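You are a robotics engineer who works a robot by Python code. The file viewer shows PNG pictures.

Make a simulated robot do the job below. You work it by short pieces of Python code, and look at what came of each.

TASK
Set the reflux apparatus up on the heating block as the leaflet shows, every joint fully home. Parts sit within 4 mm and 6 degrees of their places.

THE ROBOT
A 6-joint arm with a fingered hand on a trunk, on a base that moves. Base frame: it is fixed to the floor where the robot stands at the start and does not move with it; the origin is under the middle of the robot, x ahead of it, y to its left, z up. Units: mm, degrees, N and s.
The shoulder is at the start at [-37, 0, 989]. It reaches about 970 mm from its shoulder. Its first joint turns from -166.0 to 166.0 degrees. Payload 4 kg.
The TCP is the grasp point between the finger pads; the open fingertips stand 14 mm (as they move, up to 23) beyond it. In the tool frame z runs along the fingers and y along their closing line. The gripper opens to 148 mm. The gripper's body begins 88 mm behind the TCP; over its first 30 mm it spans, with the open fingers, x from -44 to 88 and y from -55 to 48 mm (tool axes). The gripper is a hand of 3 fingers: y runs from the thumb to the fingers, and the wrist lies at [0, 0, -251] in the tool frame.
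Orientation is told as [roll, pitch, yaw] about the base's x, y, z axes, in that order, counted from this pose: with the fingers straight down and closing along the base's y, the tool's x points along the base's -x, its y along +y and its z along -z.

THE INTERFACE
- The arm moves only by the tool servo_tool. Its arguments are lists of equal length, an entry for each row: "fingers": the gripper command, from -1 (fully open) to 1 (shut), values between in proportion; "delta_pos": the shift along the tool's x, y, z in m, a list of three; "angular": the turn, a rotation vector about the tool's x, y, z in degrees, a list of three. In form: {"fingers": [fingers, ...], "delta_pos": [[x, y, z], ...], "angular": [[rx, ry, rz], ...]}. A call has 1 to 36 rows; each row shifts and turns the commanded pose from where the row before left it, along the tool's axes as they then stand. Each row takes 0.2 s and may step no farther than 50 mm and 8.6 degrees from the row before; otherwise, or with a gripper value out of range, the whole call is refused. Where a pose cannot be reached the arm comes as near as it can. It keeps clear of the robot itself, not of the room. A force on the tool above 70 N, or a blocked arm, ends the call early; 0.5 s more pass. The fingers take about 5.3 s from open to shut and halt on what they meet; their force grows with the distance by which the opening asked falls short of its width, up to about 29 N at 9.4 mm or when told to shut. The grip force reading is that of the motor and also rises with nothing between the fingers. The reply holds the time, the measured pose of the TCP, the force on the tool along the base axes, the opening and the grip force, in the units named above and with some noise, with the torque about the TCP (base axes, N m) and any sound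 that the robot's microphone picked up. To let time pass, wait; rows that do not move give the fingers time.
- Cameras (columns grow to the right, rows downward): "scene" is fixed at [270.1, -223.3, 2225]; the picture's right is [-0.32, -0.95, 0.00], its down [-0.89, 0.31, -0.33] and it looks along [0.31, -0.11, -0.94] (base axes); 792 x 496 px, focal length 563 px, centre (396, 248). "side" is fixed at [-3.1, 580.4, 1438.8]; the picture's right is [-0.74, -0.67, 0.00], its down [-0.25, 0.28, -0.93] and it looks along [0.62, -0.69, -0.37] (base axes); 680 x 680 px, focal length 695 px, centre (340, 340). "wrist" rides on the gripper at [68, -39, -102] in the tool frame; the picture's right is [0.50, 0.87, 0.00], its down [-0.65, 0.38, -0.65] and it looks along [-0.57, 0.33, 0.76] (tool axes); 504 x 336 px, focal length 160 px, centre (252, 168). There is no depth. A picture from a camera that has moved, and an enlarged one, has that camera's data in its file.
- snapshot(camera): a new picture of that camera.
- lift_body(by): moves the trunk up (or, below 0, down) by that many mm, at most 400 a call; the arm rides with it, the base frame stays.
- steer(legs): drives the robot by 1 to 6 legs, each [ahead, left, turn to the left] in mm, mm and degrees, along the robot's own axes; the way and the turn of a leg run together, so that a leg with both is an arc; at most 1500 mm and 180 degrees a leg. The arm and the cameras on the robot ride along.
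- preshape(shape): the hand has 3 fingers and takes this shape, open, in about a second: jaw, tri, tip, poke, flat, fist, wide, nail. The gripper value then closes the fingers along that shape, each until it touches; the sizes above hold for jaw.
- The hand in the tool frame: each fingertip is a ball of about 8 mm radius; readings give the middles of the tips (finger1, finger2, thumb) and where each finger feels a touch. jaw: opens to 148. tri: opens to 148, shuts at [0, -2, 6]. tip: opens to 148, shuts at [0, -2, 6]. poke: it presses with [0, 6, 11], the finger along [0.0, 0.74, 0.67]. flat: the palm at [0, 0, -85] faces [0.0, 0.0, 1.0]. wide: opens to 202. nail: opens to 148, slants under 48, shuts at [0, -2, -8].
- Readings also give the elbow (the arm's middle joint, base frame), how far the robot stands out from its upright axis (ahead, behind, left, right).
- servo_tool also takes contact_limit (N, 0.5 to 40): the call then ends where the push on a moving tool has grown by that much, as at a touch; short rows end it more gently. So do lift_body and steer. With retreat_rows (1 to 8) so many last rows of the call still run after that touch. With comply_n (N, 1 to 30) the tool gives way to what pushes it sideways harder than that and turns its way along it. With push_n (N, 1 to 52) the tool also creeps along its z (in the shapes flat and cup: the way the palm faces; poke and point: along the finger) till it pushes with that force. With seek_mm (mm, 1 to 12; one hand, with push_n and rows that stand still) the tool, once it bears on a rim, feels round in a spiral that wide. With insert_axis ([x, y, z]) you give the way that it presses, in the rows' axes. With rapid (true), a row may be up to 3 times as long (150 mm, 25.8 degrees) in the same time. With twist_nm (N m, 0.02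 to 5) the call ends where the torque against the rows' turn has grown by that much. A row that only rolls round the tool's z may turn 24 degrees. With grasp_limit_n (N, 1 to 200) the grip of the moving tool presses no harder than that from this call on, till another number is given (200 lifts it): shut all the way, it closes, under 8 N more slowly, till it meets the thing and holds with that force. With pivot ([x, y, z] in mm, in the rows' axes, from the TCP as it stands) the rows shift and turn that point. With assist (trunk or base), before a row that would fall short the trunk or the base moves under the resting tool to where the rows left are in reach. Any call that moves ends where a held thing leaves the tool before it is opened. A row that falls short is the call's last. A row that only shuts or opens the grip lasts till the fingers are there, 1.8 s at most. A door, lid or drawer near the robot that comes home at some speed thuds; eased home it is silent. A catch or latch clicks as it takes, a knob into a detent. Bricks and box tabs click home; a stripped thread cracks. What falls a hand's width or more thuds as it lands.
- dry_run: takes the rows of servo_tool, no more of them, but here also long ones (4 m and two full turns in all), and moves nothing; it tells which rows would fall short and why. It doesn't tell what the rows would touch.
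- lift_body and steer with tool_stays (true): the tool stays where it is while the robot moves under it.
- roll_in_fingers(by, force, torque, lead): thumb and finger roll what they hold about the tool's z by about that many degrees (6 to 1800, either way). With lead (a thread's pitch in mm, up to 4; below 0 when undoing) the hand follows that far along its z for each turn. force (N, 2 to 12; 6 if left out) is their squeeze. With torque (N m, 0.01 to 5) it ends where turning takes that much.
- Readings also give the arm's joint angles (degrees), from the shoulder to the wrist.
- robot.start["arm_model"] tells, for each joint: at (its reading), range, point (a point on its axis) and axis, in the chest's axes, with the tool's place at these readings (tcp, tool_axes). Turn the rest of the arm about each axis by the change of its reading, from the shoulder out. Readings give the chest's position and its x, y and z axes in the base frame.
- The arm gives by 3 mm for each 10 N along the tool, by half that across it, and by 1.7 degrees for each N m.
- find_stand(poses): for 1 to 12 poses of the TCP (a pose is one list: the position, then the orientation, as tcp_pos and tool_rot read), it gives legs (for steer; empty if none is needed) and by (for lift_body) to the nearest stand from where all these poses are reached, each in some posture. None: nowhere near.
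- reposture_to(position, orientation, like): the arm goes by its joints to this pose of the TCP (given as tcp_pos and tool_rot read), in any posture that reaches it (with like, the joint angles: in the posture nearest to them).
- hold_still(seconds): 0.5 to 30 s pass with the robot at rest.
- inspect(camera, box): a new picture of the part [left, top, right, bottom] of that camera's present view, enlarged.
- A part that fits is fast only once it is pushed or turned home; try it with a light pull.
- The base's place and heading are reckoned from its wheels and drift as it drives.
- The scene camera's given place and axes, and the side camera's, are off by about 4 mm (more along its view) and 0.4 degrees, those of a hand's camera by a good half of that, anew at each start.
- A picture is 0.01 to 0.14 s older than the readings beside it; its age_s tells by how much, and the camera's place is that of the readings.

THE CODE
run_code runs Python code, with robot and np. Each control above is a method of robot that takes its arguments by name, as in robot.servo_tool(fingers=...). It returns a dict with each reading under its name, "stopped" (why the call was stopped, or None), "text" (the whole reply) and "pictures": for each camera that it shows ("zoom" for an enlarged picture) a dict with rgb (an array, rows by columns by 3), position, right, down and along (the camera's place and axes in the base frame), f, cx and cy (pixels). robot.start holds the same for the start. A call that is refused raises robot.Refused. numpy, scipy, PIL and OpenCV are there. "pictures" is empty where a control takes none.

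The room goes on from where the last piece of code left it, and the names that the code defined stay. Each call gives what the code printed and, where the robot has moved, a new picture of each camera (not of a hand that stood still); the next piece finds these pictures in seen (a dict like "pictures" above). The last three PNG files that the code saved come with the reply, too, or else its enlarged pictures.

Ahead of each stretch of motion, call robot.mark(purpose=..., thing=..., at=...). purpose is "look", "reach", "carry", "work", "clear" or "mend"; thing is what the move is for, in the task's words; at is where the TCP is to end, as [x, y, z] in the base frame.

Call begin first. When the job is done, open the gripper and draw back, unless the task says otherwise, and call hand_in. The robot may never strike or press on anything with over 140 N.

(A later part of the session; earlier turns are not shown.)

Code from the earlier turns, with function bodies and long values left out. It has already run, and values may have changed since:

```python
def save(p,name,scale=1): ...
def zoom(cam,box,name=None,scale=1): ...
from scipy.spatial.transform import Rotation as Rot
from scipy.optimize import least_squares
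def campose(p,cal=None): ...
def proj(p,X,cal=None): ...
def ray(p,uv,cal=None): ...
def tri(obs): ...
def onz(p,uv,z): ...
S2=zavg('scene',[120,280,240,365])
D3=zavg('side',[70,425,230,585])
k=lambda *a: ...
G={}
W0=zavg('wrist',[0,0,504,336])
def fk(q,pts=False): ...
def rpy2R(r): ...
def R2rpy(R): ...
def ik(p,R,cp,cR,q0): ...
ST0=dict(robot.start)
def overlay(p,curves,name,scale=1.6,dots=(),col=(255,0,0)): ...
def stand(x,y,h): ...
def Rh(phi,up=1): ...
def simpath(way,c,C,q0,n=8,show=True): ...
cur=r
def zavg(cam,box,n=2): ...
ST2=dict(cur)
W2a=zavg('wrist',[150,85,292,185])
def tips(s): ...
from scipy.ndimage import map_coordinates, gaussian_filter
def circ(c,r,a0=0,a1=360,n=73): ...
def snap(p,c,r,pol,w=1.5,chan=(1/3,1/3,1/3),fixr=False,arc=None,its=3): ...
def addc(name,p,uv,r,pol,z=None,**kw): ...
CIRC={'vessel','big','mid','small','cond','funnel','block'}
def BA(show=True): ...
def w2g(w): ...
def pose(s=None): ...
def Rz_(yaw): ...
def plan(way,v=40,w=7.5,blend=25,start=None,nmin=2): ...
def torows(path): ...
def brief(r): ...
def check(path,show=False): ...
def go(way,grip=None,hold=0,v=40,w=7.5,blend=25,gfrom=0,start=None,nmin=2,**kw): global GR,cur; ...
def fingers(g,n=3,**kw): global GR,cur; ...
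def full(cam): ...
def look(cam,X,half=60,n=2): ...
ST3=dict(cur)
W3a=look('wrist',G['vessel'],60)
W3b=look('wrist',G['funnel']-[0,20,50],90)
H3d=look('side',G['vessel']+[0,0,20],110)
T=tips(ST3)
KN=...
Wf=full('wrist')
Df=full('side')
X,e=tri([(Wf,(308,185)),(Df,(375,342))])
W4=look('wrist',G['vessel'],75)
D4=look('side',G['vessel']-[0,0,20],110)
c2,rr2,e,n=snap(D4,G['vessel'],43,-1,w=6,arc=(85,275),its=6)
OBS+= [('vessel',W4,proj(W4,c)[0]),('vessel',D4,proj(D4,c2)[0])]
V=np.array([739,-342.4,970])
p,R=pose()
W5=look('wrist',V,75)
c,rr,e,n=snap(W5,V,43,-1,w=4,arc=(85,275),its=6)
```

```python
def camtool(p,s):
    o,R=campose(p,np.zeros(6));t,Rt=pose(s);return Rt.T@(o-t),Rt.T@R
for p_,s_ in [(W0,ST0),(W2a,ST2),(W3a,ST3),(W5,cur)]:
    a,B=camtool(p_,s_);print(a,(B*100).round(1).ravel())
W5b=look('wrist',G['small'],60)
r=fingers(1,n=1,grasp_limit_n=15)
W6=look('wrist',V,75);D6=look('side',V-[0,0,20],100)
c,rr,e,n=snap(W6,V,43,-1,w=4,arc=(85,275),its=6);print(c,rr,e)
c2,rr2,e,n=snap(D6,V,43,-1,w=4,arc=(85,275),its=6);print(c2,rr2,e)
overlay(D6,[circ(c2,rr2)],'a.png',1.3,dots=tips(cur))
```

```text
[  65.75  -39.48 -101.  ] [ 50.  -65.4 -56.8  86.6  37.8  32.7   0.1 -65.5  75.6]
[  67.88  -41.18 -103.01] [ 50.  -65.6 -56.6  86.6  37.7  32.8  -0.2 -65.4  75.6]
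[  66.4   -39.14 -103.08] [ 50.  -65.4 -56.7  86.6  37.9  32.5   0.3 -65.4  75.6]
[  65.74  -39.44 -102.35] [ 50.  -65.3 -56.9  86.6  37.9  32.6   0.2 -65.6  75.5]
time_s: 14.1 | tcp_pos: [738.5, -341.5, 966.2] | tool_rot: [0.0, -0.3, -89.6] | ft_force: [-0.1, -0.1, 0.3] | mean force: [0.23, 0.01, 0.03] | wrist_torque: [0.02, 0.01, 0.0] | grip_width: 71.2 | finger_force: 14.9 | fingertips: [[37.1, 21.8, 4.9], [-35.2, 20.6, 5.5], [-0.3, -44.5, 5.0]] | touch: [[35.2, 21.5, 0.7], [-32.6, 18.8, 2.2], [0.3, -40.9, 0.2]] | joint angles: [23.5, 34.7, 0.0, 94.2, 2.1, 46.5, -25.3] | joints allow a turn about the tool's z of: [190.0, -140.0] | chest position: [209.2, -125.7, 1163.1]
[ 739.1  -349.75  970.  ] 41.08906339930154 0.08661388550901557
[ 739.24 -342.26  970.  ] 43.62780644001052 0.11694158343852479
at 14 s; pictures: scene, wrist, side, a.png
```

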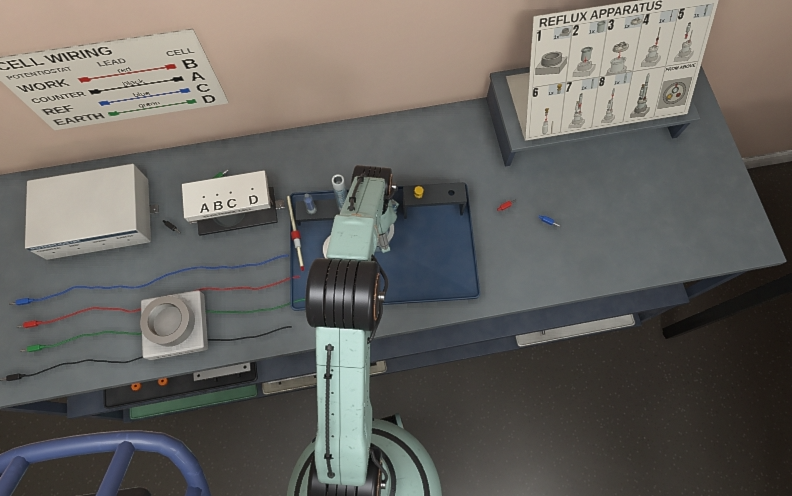

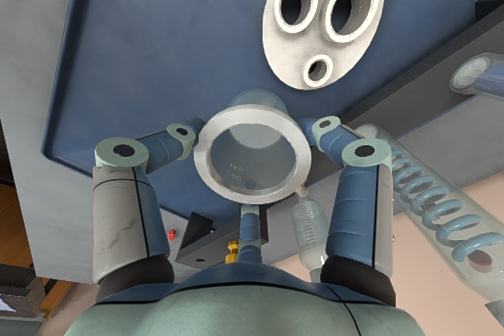

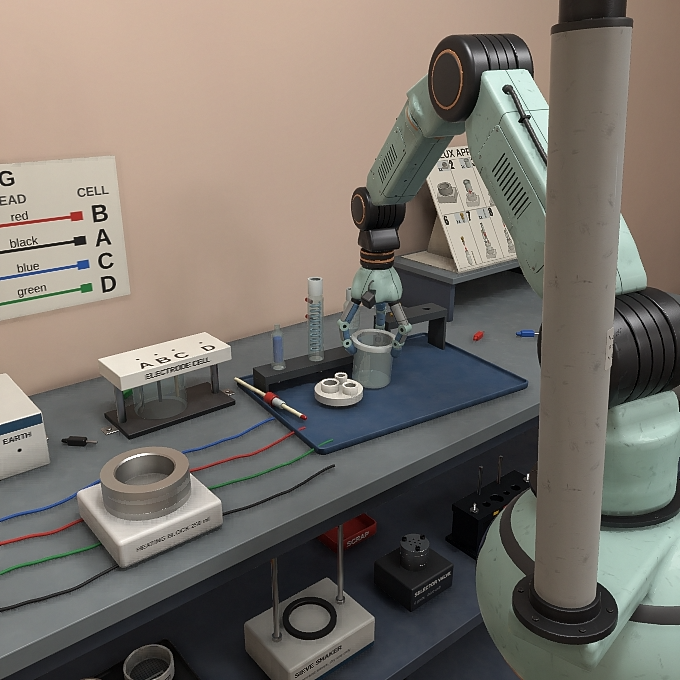

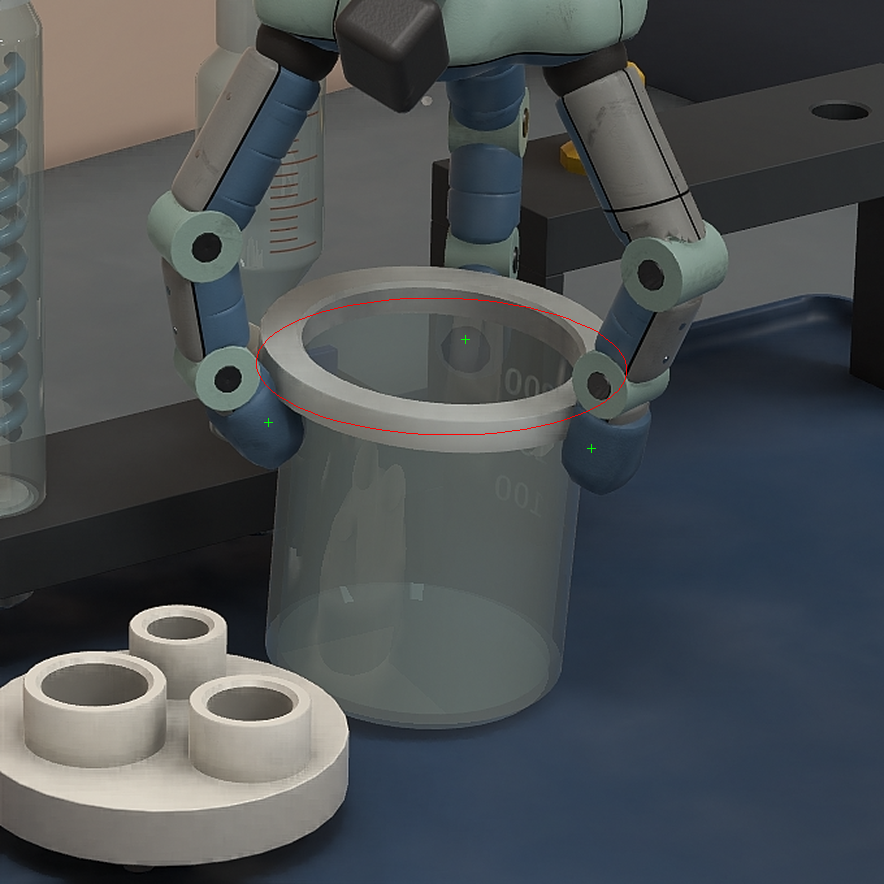

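```python
B_=G['block'].copy()
robot.mark(purpose='carry',thing='reaction vessel',at=[692,177,1003])
r=go([([733,-338,1055],Rz_(-90)),([B_[0],B_[1],1058],Rz_(-90))],blend=50,hold=1)
def circ3(c,nrm,r,n=121):
    nrm=np.array(nrm,float);nrm/=np.linalg.norm(nrm);a=np.cross(nrm,[0,1,0] if abs(nrm[1])<.9 else [1,0,0]);a/=np.linalg.norm(a);b=np.cross(nrm,a);t=np.linspace(0,2*np.pi,n)
    return np.array(c)+r*(np.outer(np.cos(t),a)+np.outer(np.sin(t),b))
p,R=pose()
W7=look('wrist',p-[0,0,30],100);D7=look('side',p-[0,0,45],90);S7=look('scene',p-[0,0,45],90)
cs=[circ(p+[0,0,9],43),circ(p+[0,0,9-86],36),circ(B_,55),circ(B_,38.5)]
overlay(W7,cs,'a.png',2.4);overlay(D7,cs,'b.png',1.6);overlay(S7,cs,'c.png',1.6)
```

```text
time_s: 18.1 | tcp_pos: [694.4, 177.9, 1056.5] | tool_rot: [0.1, -0.1, -90.1] | ft_force: [-0.1, -0.1, -2.2] | wrist_torque: [-0.03, 0.01, 0.0] | grip_width: 71.2 | finger_force: 15.0 | fingertips: [[37.4, 20.7, 5.0], [-35.3, 18.6, 4.7], [-0.2, -44.7, 6.1]] | touch: [[35.2, 19.4, 0.8], [-31.6, 17.7, 1.8], [0.4, -40.9, 0.9]] | joint angles: [-34.7, 28.1, 0.0, 89.5, -3.4, 58.4, 36.4] | joints allow a turn about the tool's z of: [130.0, -200.0] | chest position: [209.2, -125.5, 1163.1]
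at 18 s; pictures: scene, wrist, side, a.png, b.png, c.png
```

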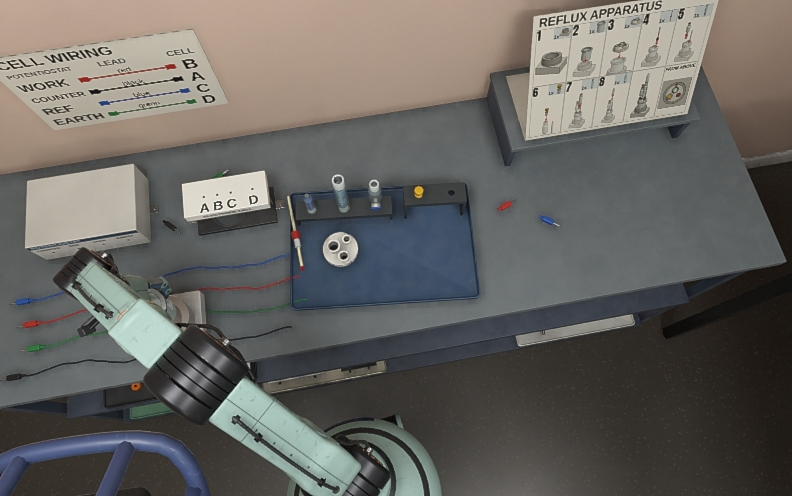

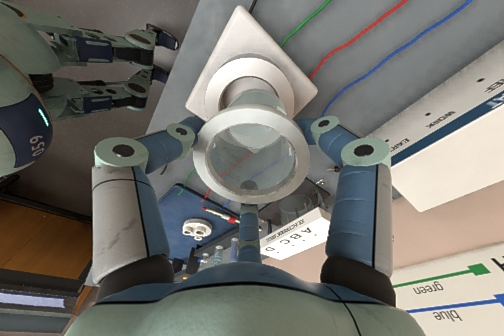

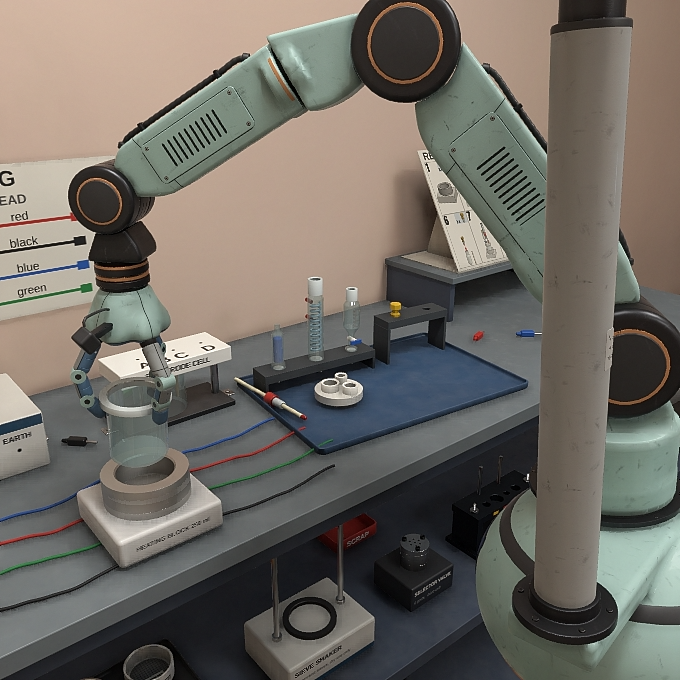

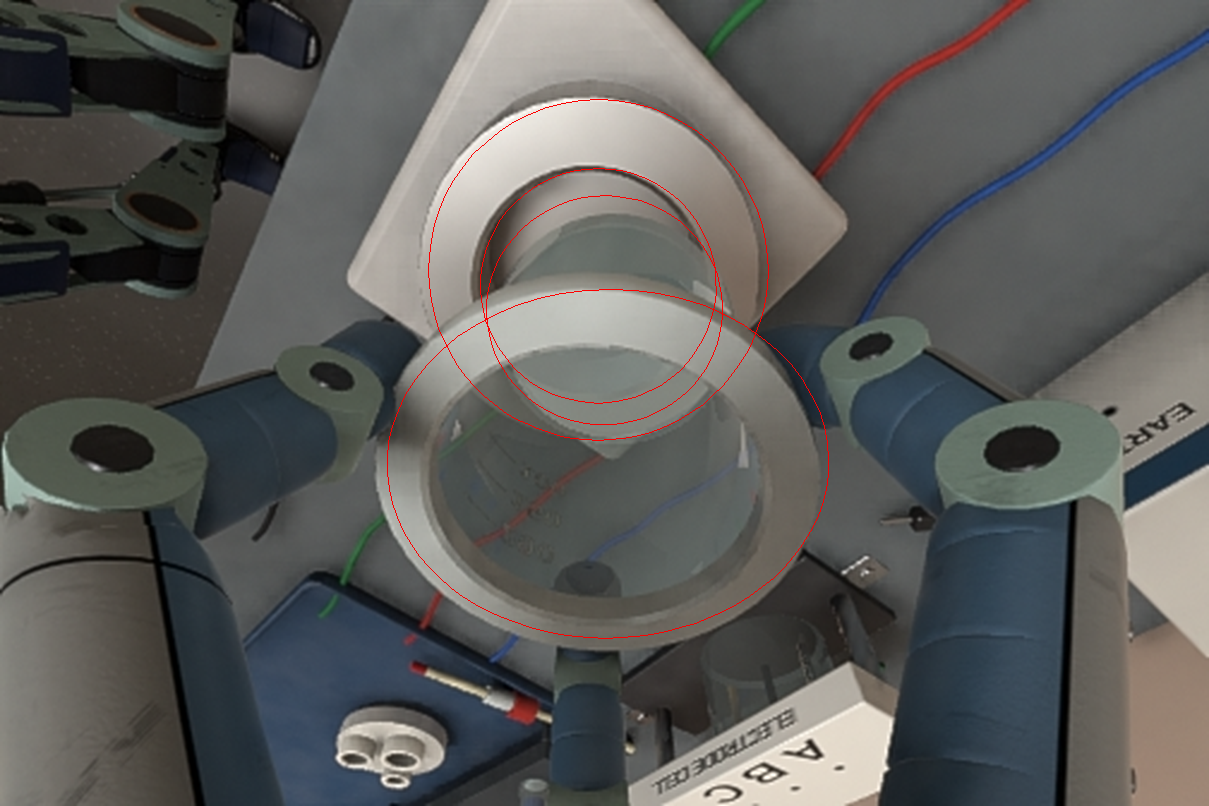

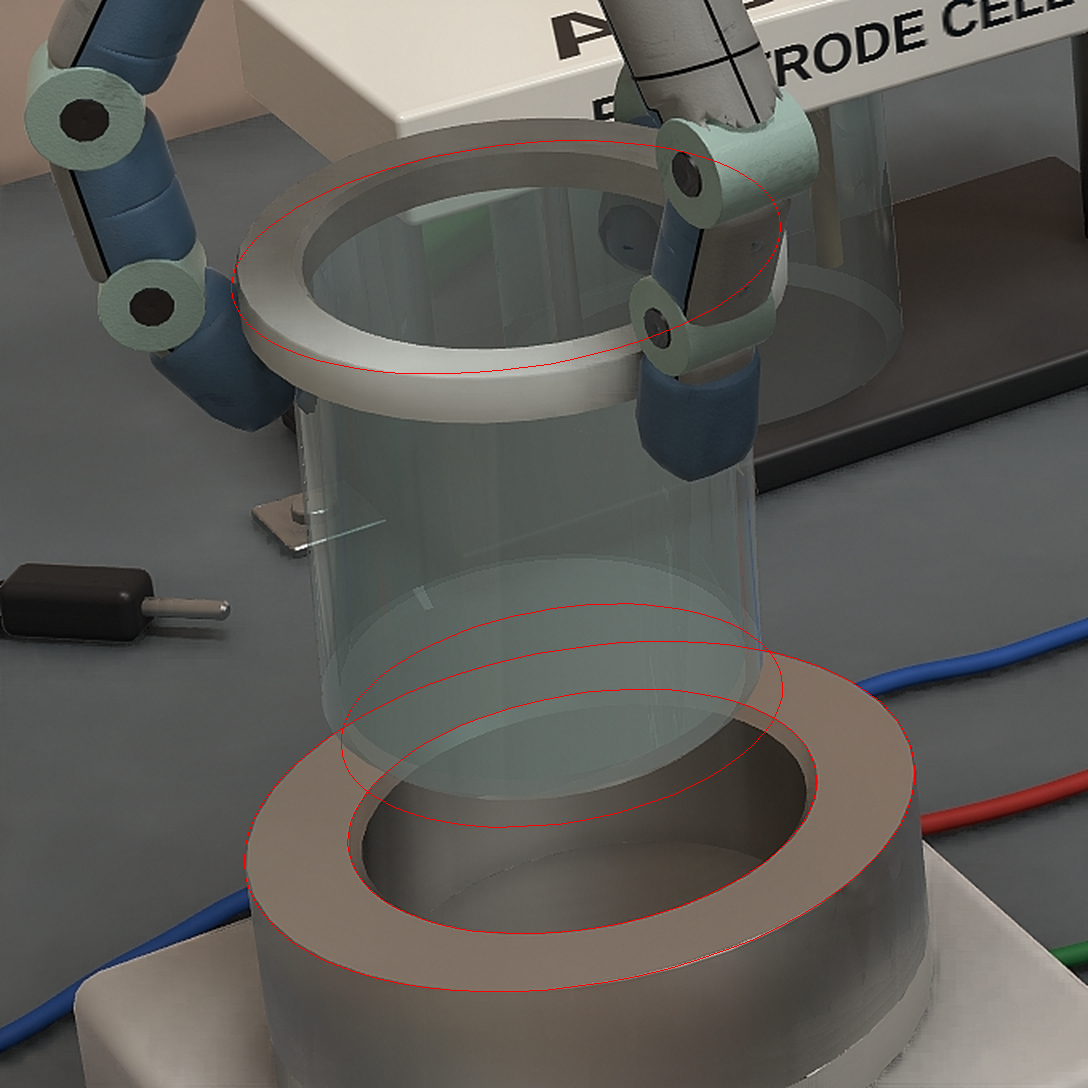

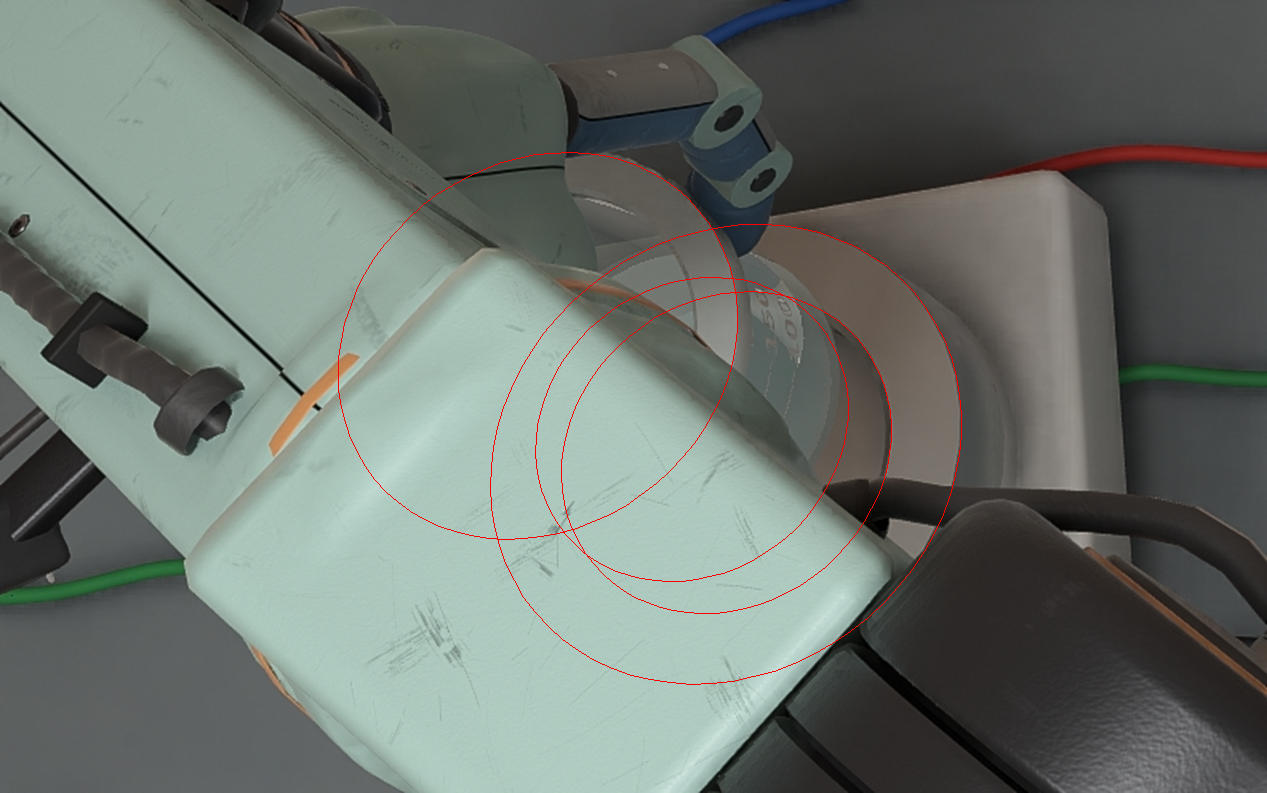

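```python
def shifted(p,d):
    q=dict(p);q['position']=np.array(p['position'])+d;return q
def axisv(tx,ty): n=np.array([np.tan(np.radians(tx)),np.tan(np.radians(ty)),1]);return n/np.linalg.norm(n)
def arc(p,c,n,r,a0=0,a1=360,m=None):
    o,_=campose(p);c=np.array(c,float);n=np.array(n,float);a=o-c;a-=n*(a@n);a/=np.linalg.norm(a);b=np.cross(n,a)
    t=np.radians(np.linspace(a0,a1,m or max(8,int(abs(a1-a0)/6))));return c+r*(np.outer(np.cos(t),a)+np.outer(np.sin(t),b))
def sil(p,c,n,r,h0,h1,sides=(1,-1),m=14,r1=None):
    o,_=campose(p);c=np.array(c,float);n=np.array(n,float);a=o-c;a-=n*(a@n);d=np.linalg.norm(a);a/=d;b=np.cross(n,a);out=[]
    rr=np.linspace(r,r if r1 is None else r1,m)[:,None]
    for s in sides:
        u=a*r/d+s*b*np.sqrt(1-(r/d)**2);out.append(c+rr*u+np.outer(np.linspace(h0,h1,m),n))
    return out
def pdist(uv,q):
    a=uv[:-1];d=uv[1:]-a;t=np.clip(((q-a)*d).sum(1)/(d*d).sum(1),0,1);e=q-(a+t[:,None]*d);i=np.argmin((e*e).sum(1))
    return np.linalg.norm(e[i])*np.sign(d[i,0]*e[i,1]-d[i,1]*e[i,0])
def fitman(model,x0,sig,man):
    x0=np.array(x0,float)
    def f(x):
        M=model(x);res=[]
        for vi,ci,sc,ps in man:
            p,cs=M[vi];uv=proj(p,cs[ci]);s=np.linalg.norm(cs[ci][0]-p['position'])/p['f']
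            res+=[pdist(uv,np.array(q)/sc)*s/0.3 for q in ps]
        return np.r_[res,(x-x0)/sig]
    s=least_squares(f,x0,loss='soft_l1');print('man',s.x,'rms',np.sqrt(np.mean(s.fun**2)).round(2));return s.x
def fitauto(model,x0,sig,ws=(4,3,2),xp=None,quiet=False):
    x=np.array(x0,float);xp=x.copy() if xp is None else np.array(xp,float)
    ims=[gaussian_filter(p['rgb'].astype(float),(0.7,0.7,0)) for p,_ in model(x)]
    for w in ws:
        data=[]
        for im,(p,cs) in zip(ims,model(x)):
            Q=[];N=[];Wt=[]
            for c in cs:
                uv=proj(p,c);t=np.gradient(uv,axis=0);nn=np.c_[-t[:,1],t[:,0]];nn/=np.linalg.norm(nn,axis=1)[:,None]+1e-9
                s=np.arange(-w-1,w+1.01,.25);S=uv[:,None]+s[None,:,None]*nn[:,None]
                v=np.stack([map_coordinates(im[...,k_],[S[...,1]-.5,S[...,0]-.5],order=1,mode='nearest') for k_ in range(3)],-1)
                g=np.linalg.norm(gaussian_filter(np.gradient(v,axis=1),(0,2,0)),axis=2)*4;i=g.argmax(1);gm=g.max(1)
                ok=(i>2)&(i<len(s)-3)&(uv[:,0]>2)&(uv[:,1]>2)&(uv[:,0]<im.shape[1]-2)&(uv[:,1]<im.shape[0]-2)
                Q.append(S[np.arange(len(i)),i]);N.append(nn);Wt.append(ok*np.clip((gm-2)/10,0,1))
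            data.append((np.vstack(Q),np.vstack(N),np.concatenate(Wt)))
        def f(x):
            return np.concatenate([((proj(p,np.vstack(cs))-Q)*N).sum(1)*Wt/0.5 for (p,cs),(Q,N,Wt) in zip(model(x),data)]+[np.repeat((x-xp)/sig/3,9)])
        s=least_squares(f,x,loss='cauchy',max_nfev=40);x=s.x
    if not quiet: print('auto',x,'sd',np.sqrt(np.diag(np.linalg.pinv(s.jac.T@s.jac))))
    return x
def showm(M,names='abc',sc=None):
    for (p,cs),n in zip(M,names): overlay(p,cs,n+'.png',sc or (2.2 if p['cam']=='wrist' else 1.4))
Z=np.array([0,0,1.])
def mv(x):
    c=x[:3];n=axisv(x[3],x[4]);Wp=shifted(W7,x[5:8]);h=x[8];rb=x[9]
    return [(D7,[arc(D7,c,n,43),arc(D7,c-8*n,n,43,-85,30),arc(D7,c-h*n,n,rb,-90,90)]+sil(D7,c,n,rb,-40,-80)),
            (Wp,[arc(Wp,c,n,43,70,290),arc(Wp,c-8*n,n,43,-50,50),arc(Wp,c-h*n,n,rb,-45,45),arc(Wp,B_,Z,55,-95,95),arc(Wp,B_,Z,38.5,-80,60)]),
            (S7,[arc(S7,c-8*n,n,43,20,70),arc(S7,c-h*n,n,rb,10,70)])]
x0=np.r_[p+[0,0,10],0,0,0,0,0,85,35.5];sig=np.array([5,5,5,5,5,2,2,2,1,.5])
x=fitman(mv,x0,sig,[(0,0,1.6,[(238,280),(400,133),(520,119),(620,128)]),(0,1,1.6,[(296,388),(400,417),(500,422)]),(0,2,1.6,[(326,715),(500,800),(640,780)]),(0,3,1.6,[(759,550)]),(0,4,1.6,[(314,600)]),
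 (1,0,2.4,[(376,470),(595,652),(815,470)]),(1,1,2.4,[(595,273)]),(1,2,2.4,[(613,213)]),(1,3,2.4,[(420,260),(592,96),(760,270)]),(2,1,1.6,[(839,390)])])
x=fitauto(mv,x,sig,xp=x0);showm(mv(x)[:2]);print(B_,p)
```

```text
man [ 694.43  176.99 1066.88   -4.47    0.19    2.68    0.62    0.06   84.19   35.74] rms 1.17
auto [ 694.13  176.96 1066.97   -4.73    0.1     2.34    0.55   -0.47   83.61   35.82] sd [0.1  0.06 0.06 0.05 0.04 0.09 0.09 0.12 0.13 0.05]
[692.53 177.26 961.34] [ 694.4  177.9 1056.5]
at 18 s; pictures: a.png, b.png
```

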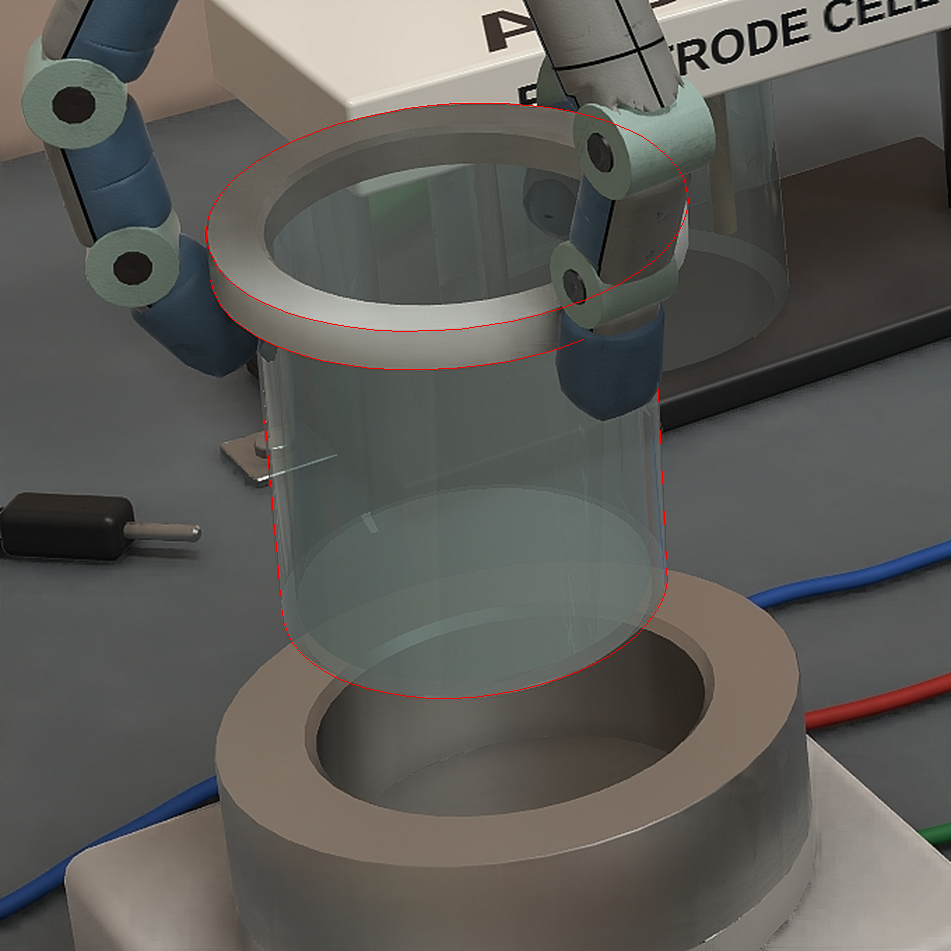

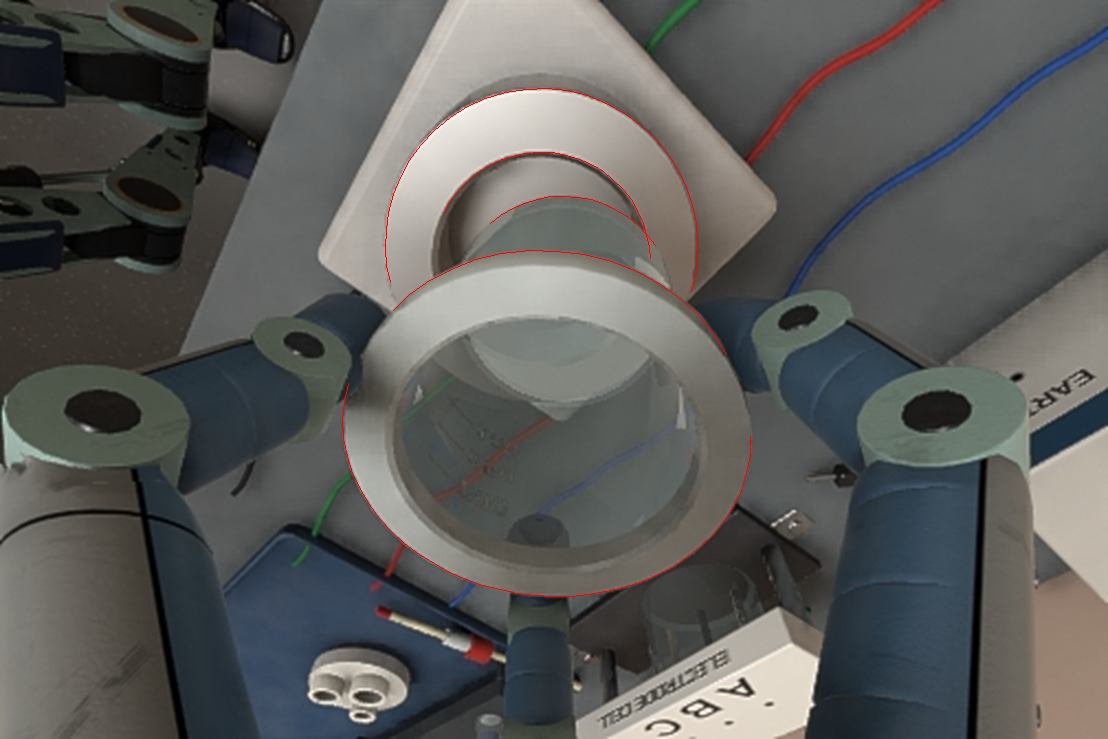

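```python
def align(pt,n,target,dyaw=0):
    """tool pose that brings held point pt (axis n) to target, upright, turned by dyaw"""
    p,R=pose();ax=np.cross(n,Z);s=np.linalg.norm(ax)
    Q=Rot.from_euler('z',dyaw,degrees=True).as_matrix()@(Rot.from_rotvec(ax/s*np.arctan2(s,n[2])).as_matrix() if s>1e-9 else np.eye(3))
    return np.array(target)+Q@(p-pt),Q@R
n=axisv(x[3],x[4]);bot=x[:3]-84*n
tp,tR=align(bot,n,B_+[0,0,4]);print(tp,R2rpy(tR))
r=go([(tp,tR)],v=15,w=4,hold=1)
p,R=pose()
W7=look('wrist',p-[0,0,30],100);D7=look('side',p-[0,0,45],90);S7=look('scene',p-[0,0,45],90)
x0=np.r_[B_+[0,0,88],0,0,x[5:]]
x=fitauto(mv,x0,sig,ws=(8,6,4,3,2));showm(mv(x)[:2]);print(x[:3]-84*axisv(x[3],x[4])-B_)
```

```text
[ 691.94  178.22 1038.88] [ -4.63  -0.01 -90.1 ]
time_s: 19.1 | tcp_pos: [689.7, 178.6, 1040.9] | tool_rot: [-4.7, 0.2, -90.1] | ft_force: [0.1, 0.3, -1.7] | wrist_torque: [0.0, 0.0, 0.0] | grip_width: 71.2 | finger_force: 15.1 | fingertips: [[37.4, 21.6, 4.8], [-35.3, 18.6, 4.7], [-0.2, -44.7, 6.1]] | touch: [[35.6, 19.8, 1.1], [-31.7, 18.3, 2.2], [0.2, -42.1, -0.3]] | joint angles: [-33.5, 31.3, 0.0, 87.0, 0.0, 61.4, 33.6] | joints allow a turn about the tool's z of: [140.0, -200.0] | chest position: [209.2, -125.6, 1163.1]
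auto [ 692.15  177.35 1050.18   -0.1    -0.23    3.02    0.44   -0.45   83.88   35.81] sd [0.1  0.06 0.06 0.05 0.04 0.09 0.08 0.14 0.12 0.04]
[-0.24  0.43  4.84]
at 19 s; pictures: scene, wrist, side, a.png, b.png
```

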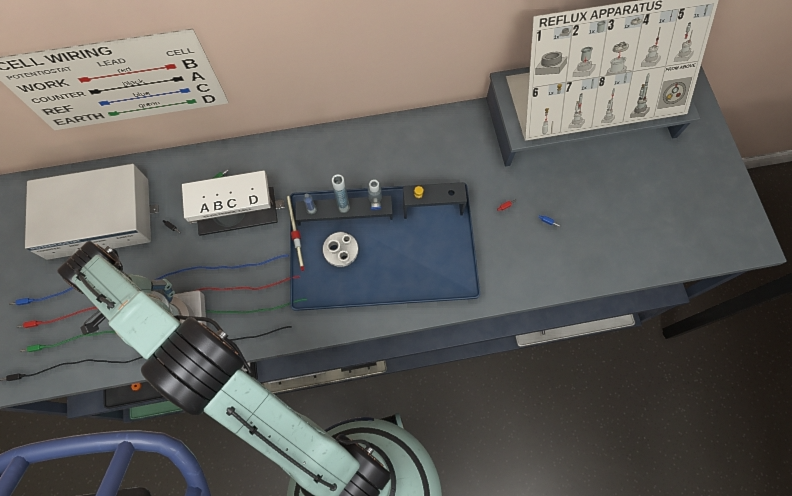

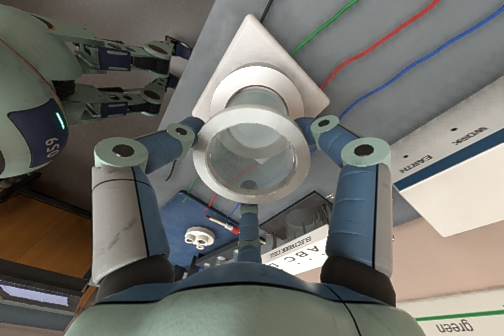

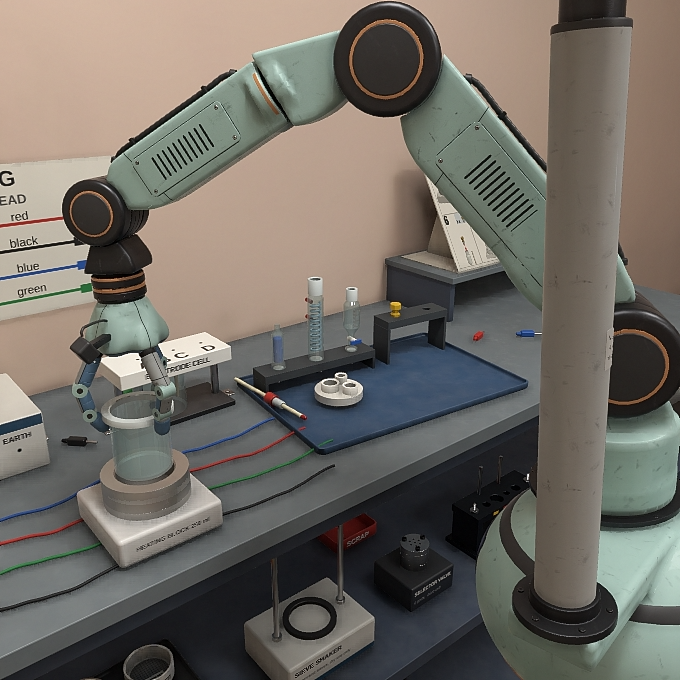

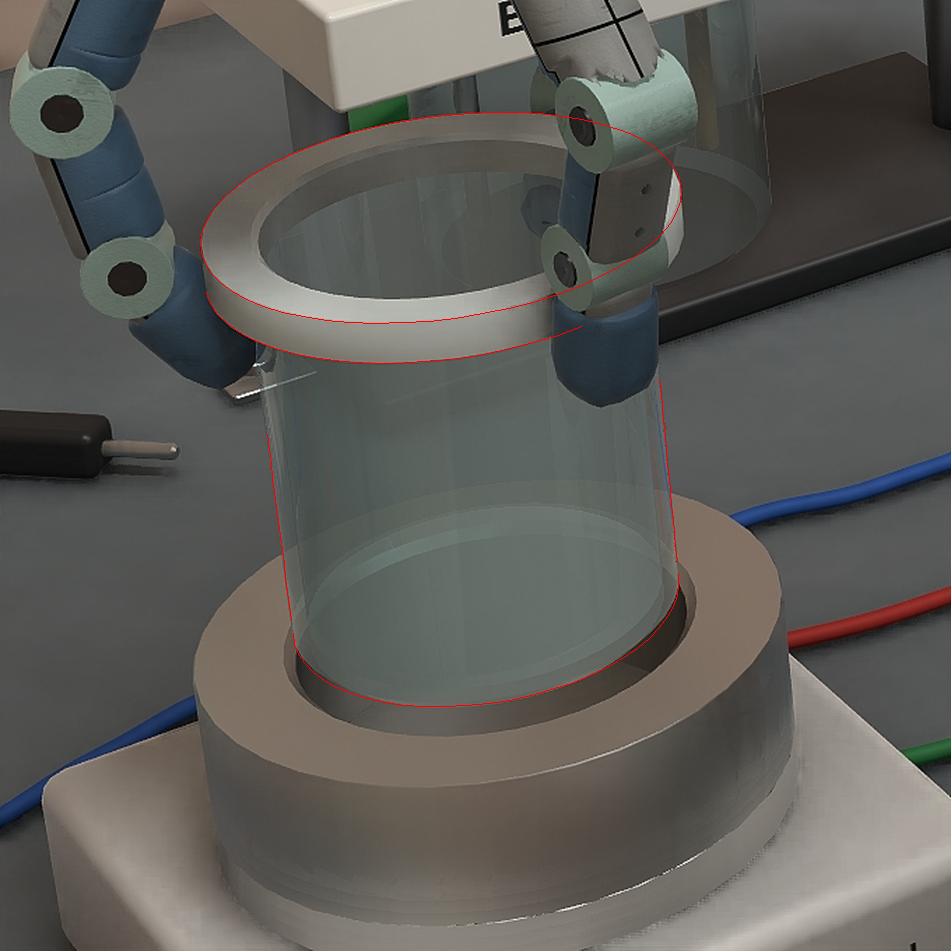

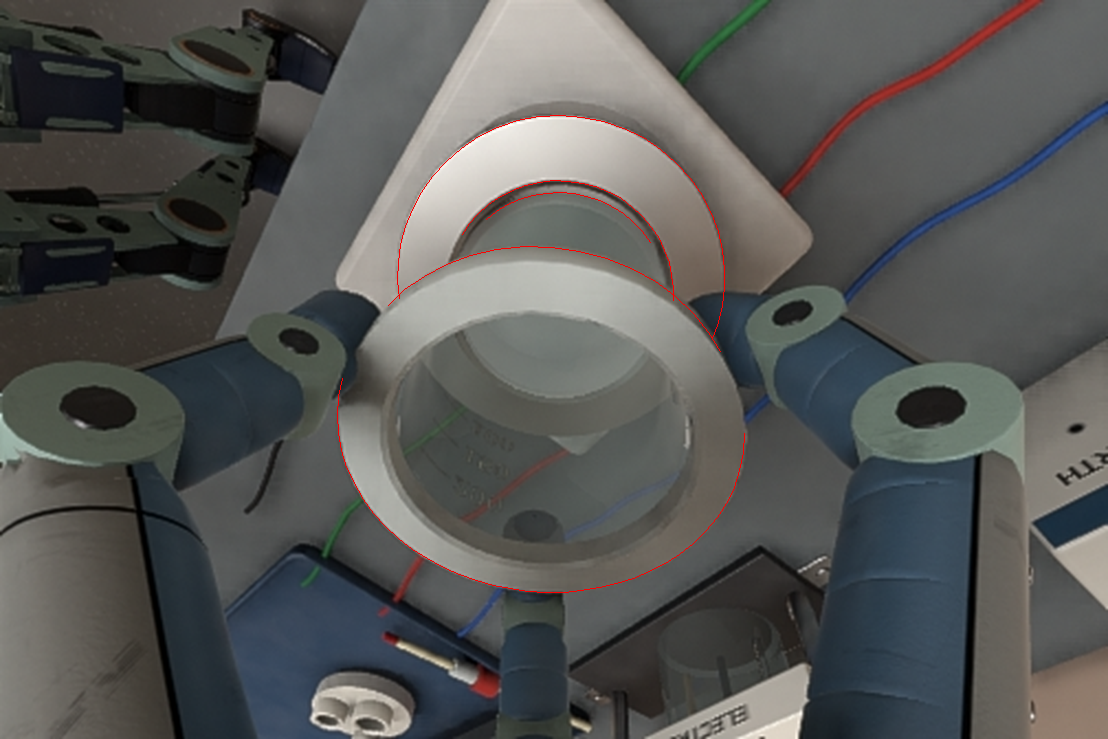

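```python
print('well depth',[ (d,round(pdist(proj(D3,circ(B_-[0,0,d],36.6)),np.array([570,327])/1.6),1)) for d in (28,30,31,32,33,34)])
p,R=pose()
r=go([(p+[0.2,-0.3,-42],R)],v=5,contact_limit=7)
```

```text
well depth [(28, np.float64(-5.4)), (30, np.float64(0.0)), (31, np.float64(2.8)), (32, np.float64(5.5)), (33, np.float64(8.2)), (34, np.float64(10.9))]
time_s: 21.7 | tcp_pos: [690.0, 177.8, 1006.5] | tool_rot: [-4.5, 0.1, -90.1] | ft_force: [-0.3, 0.4, -0.2] | wrist_torque: [0.0, -0.06, 0.0] | grip_width: 71.6 | finger_force: 15.1 | fingertips: [[38.2, 20.7, 4.4], [-34.4, 18.0, 4.9], [-0.2, -44.9, 4.7]] | touch: [[34.9, 18.8, 1.8], [-30.6, 17.0, 2.8], [-0.2, -41.9, -1.1]] | joint angles: [-33.3, 33.8, 0.0, 88.7, -0.1, 57.2, 33.5] | joints allow a turn about the tool's z of: [140.0, -200.0] | chest position: [208.9, -125.8, 1163.0] | stopped in row 11: the force on the tool changed by as much as was asked; the commanded pose now lies on the row's line, as far along as the tool got
at 22 s; pictures: scene, wrist, side
```

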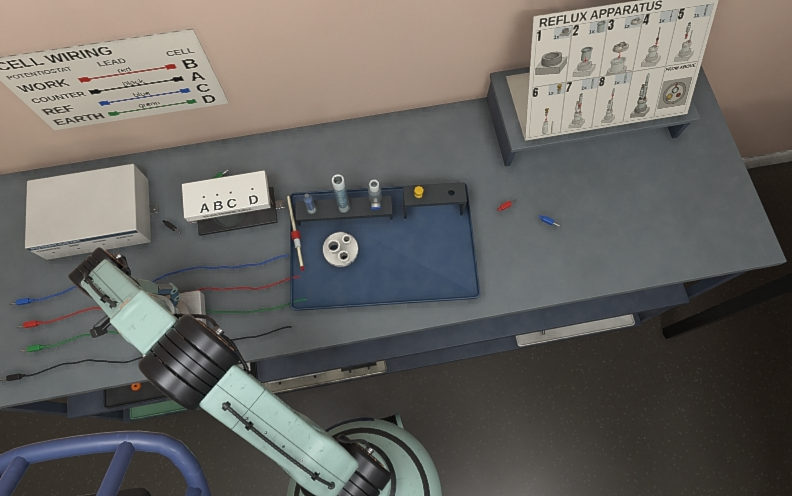

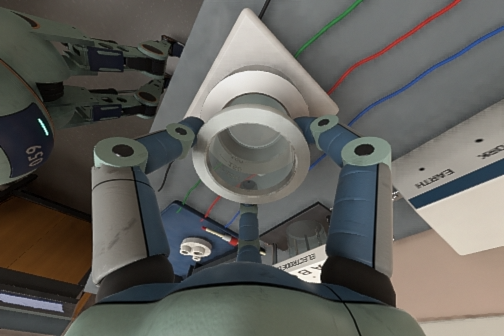

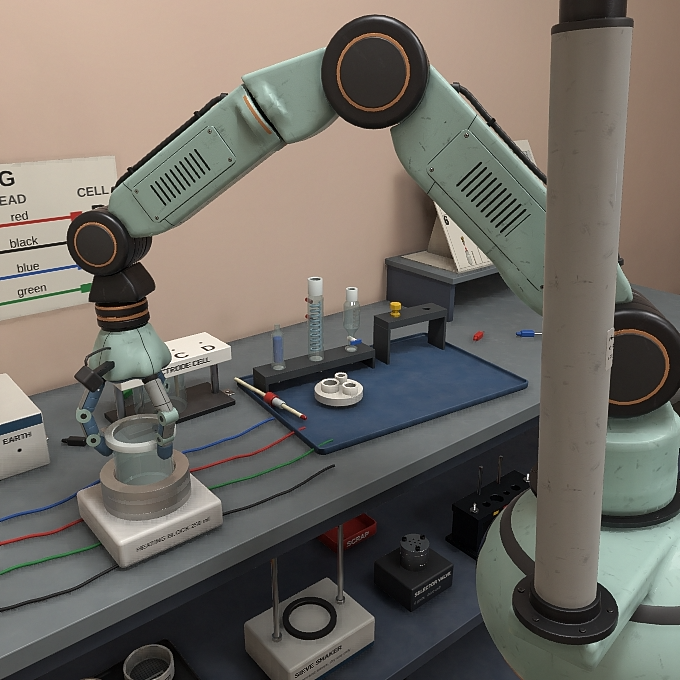

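```python
def seg(a,b,m=30): return np.linspace(a,b,m)
def linedir(p,a,b,z,sc=1.6):
    A=onz(p,np.array(a)/sc,z);Bq=onz(p,np.array(b)/sc,z);d=(Bq-A)/np.linalg.norm(Bq-A);nn=np.cross(Z,d)
    x=fitauto(lambda x:[(p,[seg(A+x[0]*nn,Bq+x[1]*nn,60)])],[0,0],np.array([3,3]),ws=(3,2,2),quiet=True)
    d=Bq+x[1]*nn-A-x[0]*nn;return (np.degrees(np.arctan2(d[1],d[0]))+45)%90-45
for p_,a,b,z in [(S2,(295,182),(795,98),919),(S2,(269,210),(285,700),918),(S2,(861,150),(894,630),882),(S2,(370,745),(875,656),883),(D3,(380,970),(1020,684),882),(D3,(78,622),(340,960),882),(D3,(822,329),(1018,503),920)]:
    print(p_['cam'],round(linedir(p_,a,b,z),2))
print('rack',np.degrees(np.arctan2(*(G['rackFL']-G['rackFR'])[1::-1]))-90)
def yawv(a): return np.array([np.cos(np.radians(a)),np.sin(np.radians(a)),0])
NK={'big':(np.array([16.,0]),16.5,12.3),'mid':(np.array([-13.5,21.5]),14,9.8),'small':(np.array([-12.5,-22.5]),11.3,7.3)}
def lidR(yaw,n=Z):
    a=yawv(yaw);a=a-n*(a@n);a/=np.linalg.norm(a);return np.c_[a,np.cross(n,a),n]
def lidcurves(p,c,yaw,n=Z,nk=None,rim=True,which=None,hn=14):
    Rl=lidR(yaw,n);cs=[]
    for k_,(o,ro,ri) in (nk or NK).items():
        if which and k_ not in which: continue
        cc=c+Rl[:,:2]@o;cs+=[arc(p,cc-1.2*n,n,ri,80,280),arc(p,cc,n,ro,-70,70)]
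    if rim: cs+=[arc(p,c-hn*n,n,42.9,90,270),arc(p,c-hn*n,n,42.9,-70,70)]
    return cs
L0=np.array([743,-249,920.]);SL=look('scene',L0,60);DL=look('side',L0,60)
def ml(x):
    nk={k_:(NK[k_][0]+(x[4+2*i:6+2*i] if i else [x[4],0]),NK[k_][1]+x[10+i],NK[k_][2]+x[13+i]) for i,k_ in enumerate(NK)}
    return [(p_,lidcurves(p_,x[:3],x[3],nk=nk,hn=x[16])) for p_ in (SL,DL)]
d=G['mid']-G['small'];y0=np.degrees(np.arctan2(d[1],d[0]))-91.3;c0=G['big']-16*yawv(y0);print(y0,c0)
x=fitauto(ml,np.r_[c0,y0,np.zeros(12),14],np.r_[2,2,2,3,np.ones(12)*.5,2],ws=(5,3,2,2));showm(ml(x),sc=1.8)
```

```text
scene -8.86
scene -8.87
scene -8.88
scene -8.88
side -8.87
side -8.89
side -8.9
rack -15.247622739493295
62.25587524717328 [ 745.21 -250.29  920.02]
auto [ 745.34 -250.34  920.15   62.23    0.04   -0.      0.      0.08   -0.06   -0.04   -0.37   -0.4    -0.22   -0.05   -0.05   -0.05   14.24] sd [0.05 0.05 0.03 0.27 0.05 0.5  0.12 0.12 0.11 0.12 0.06 0.06 0.06 0.04 0.04 0.04 0.06]
at 22 s; pictures: a.png, b.png
```

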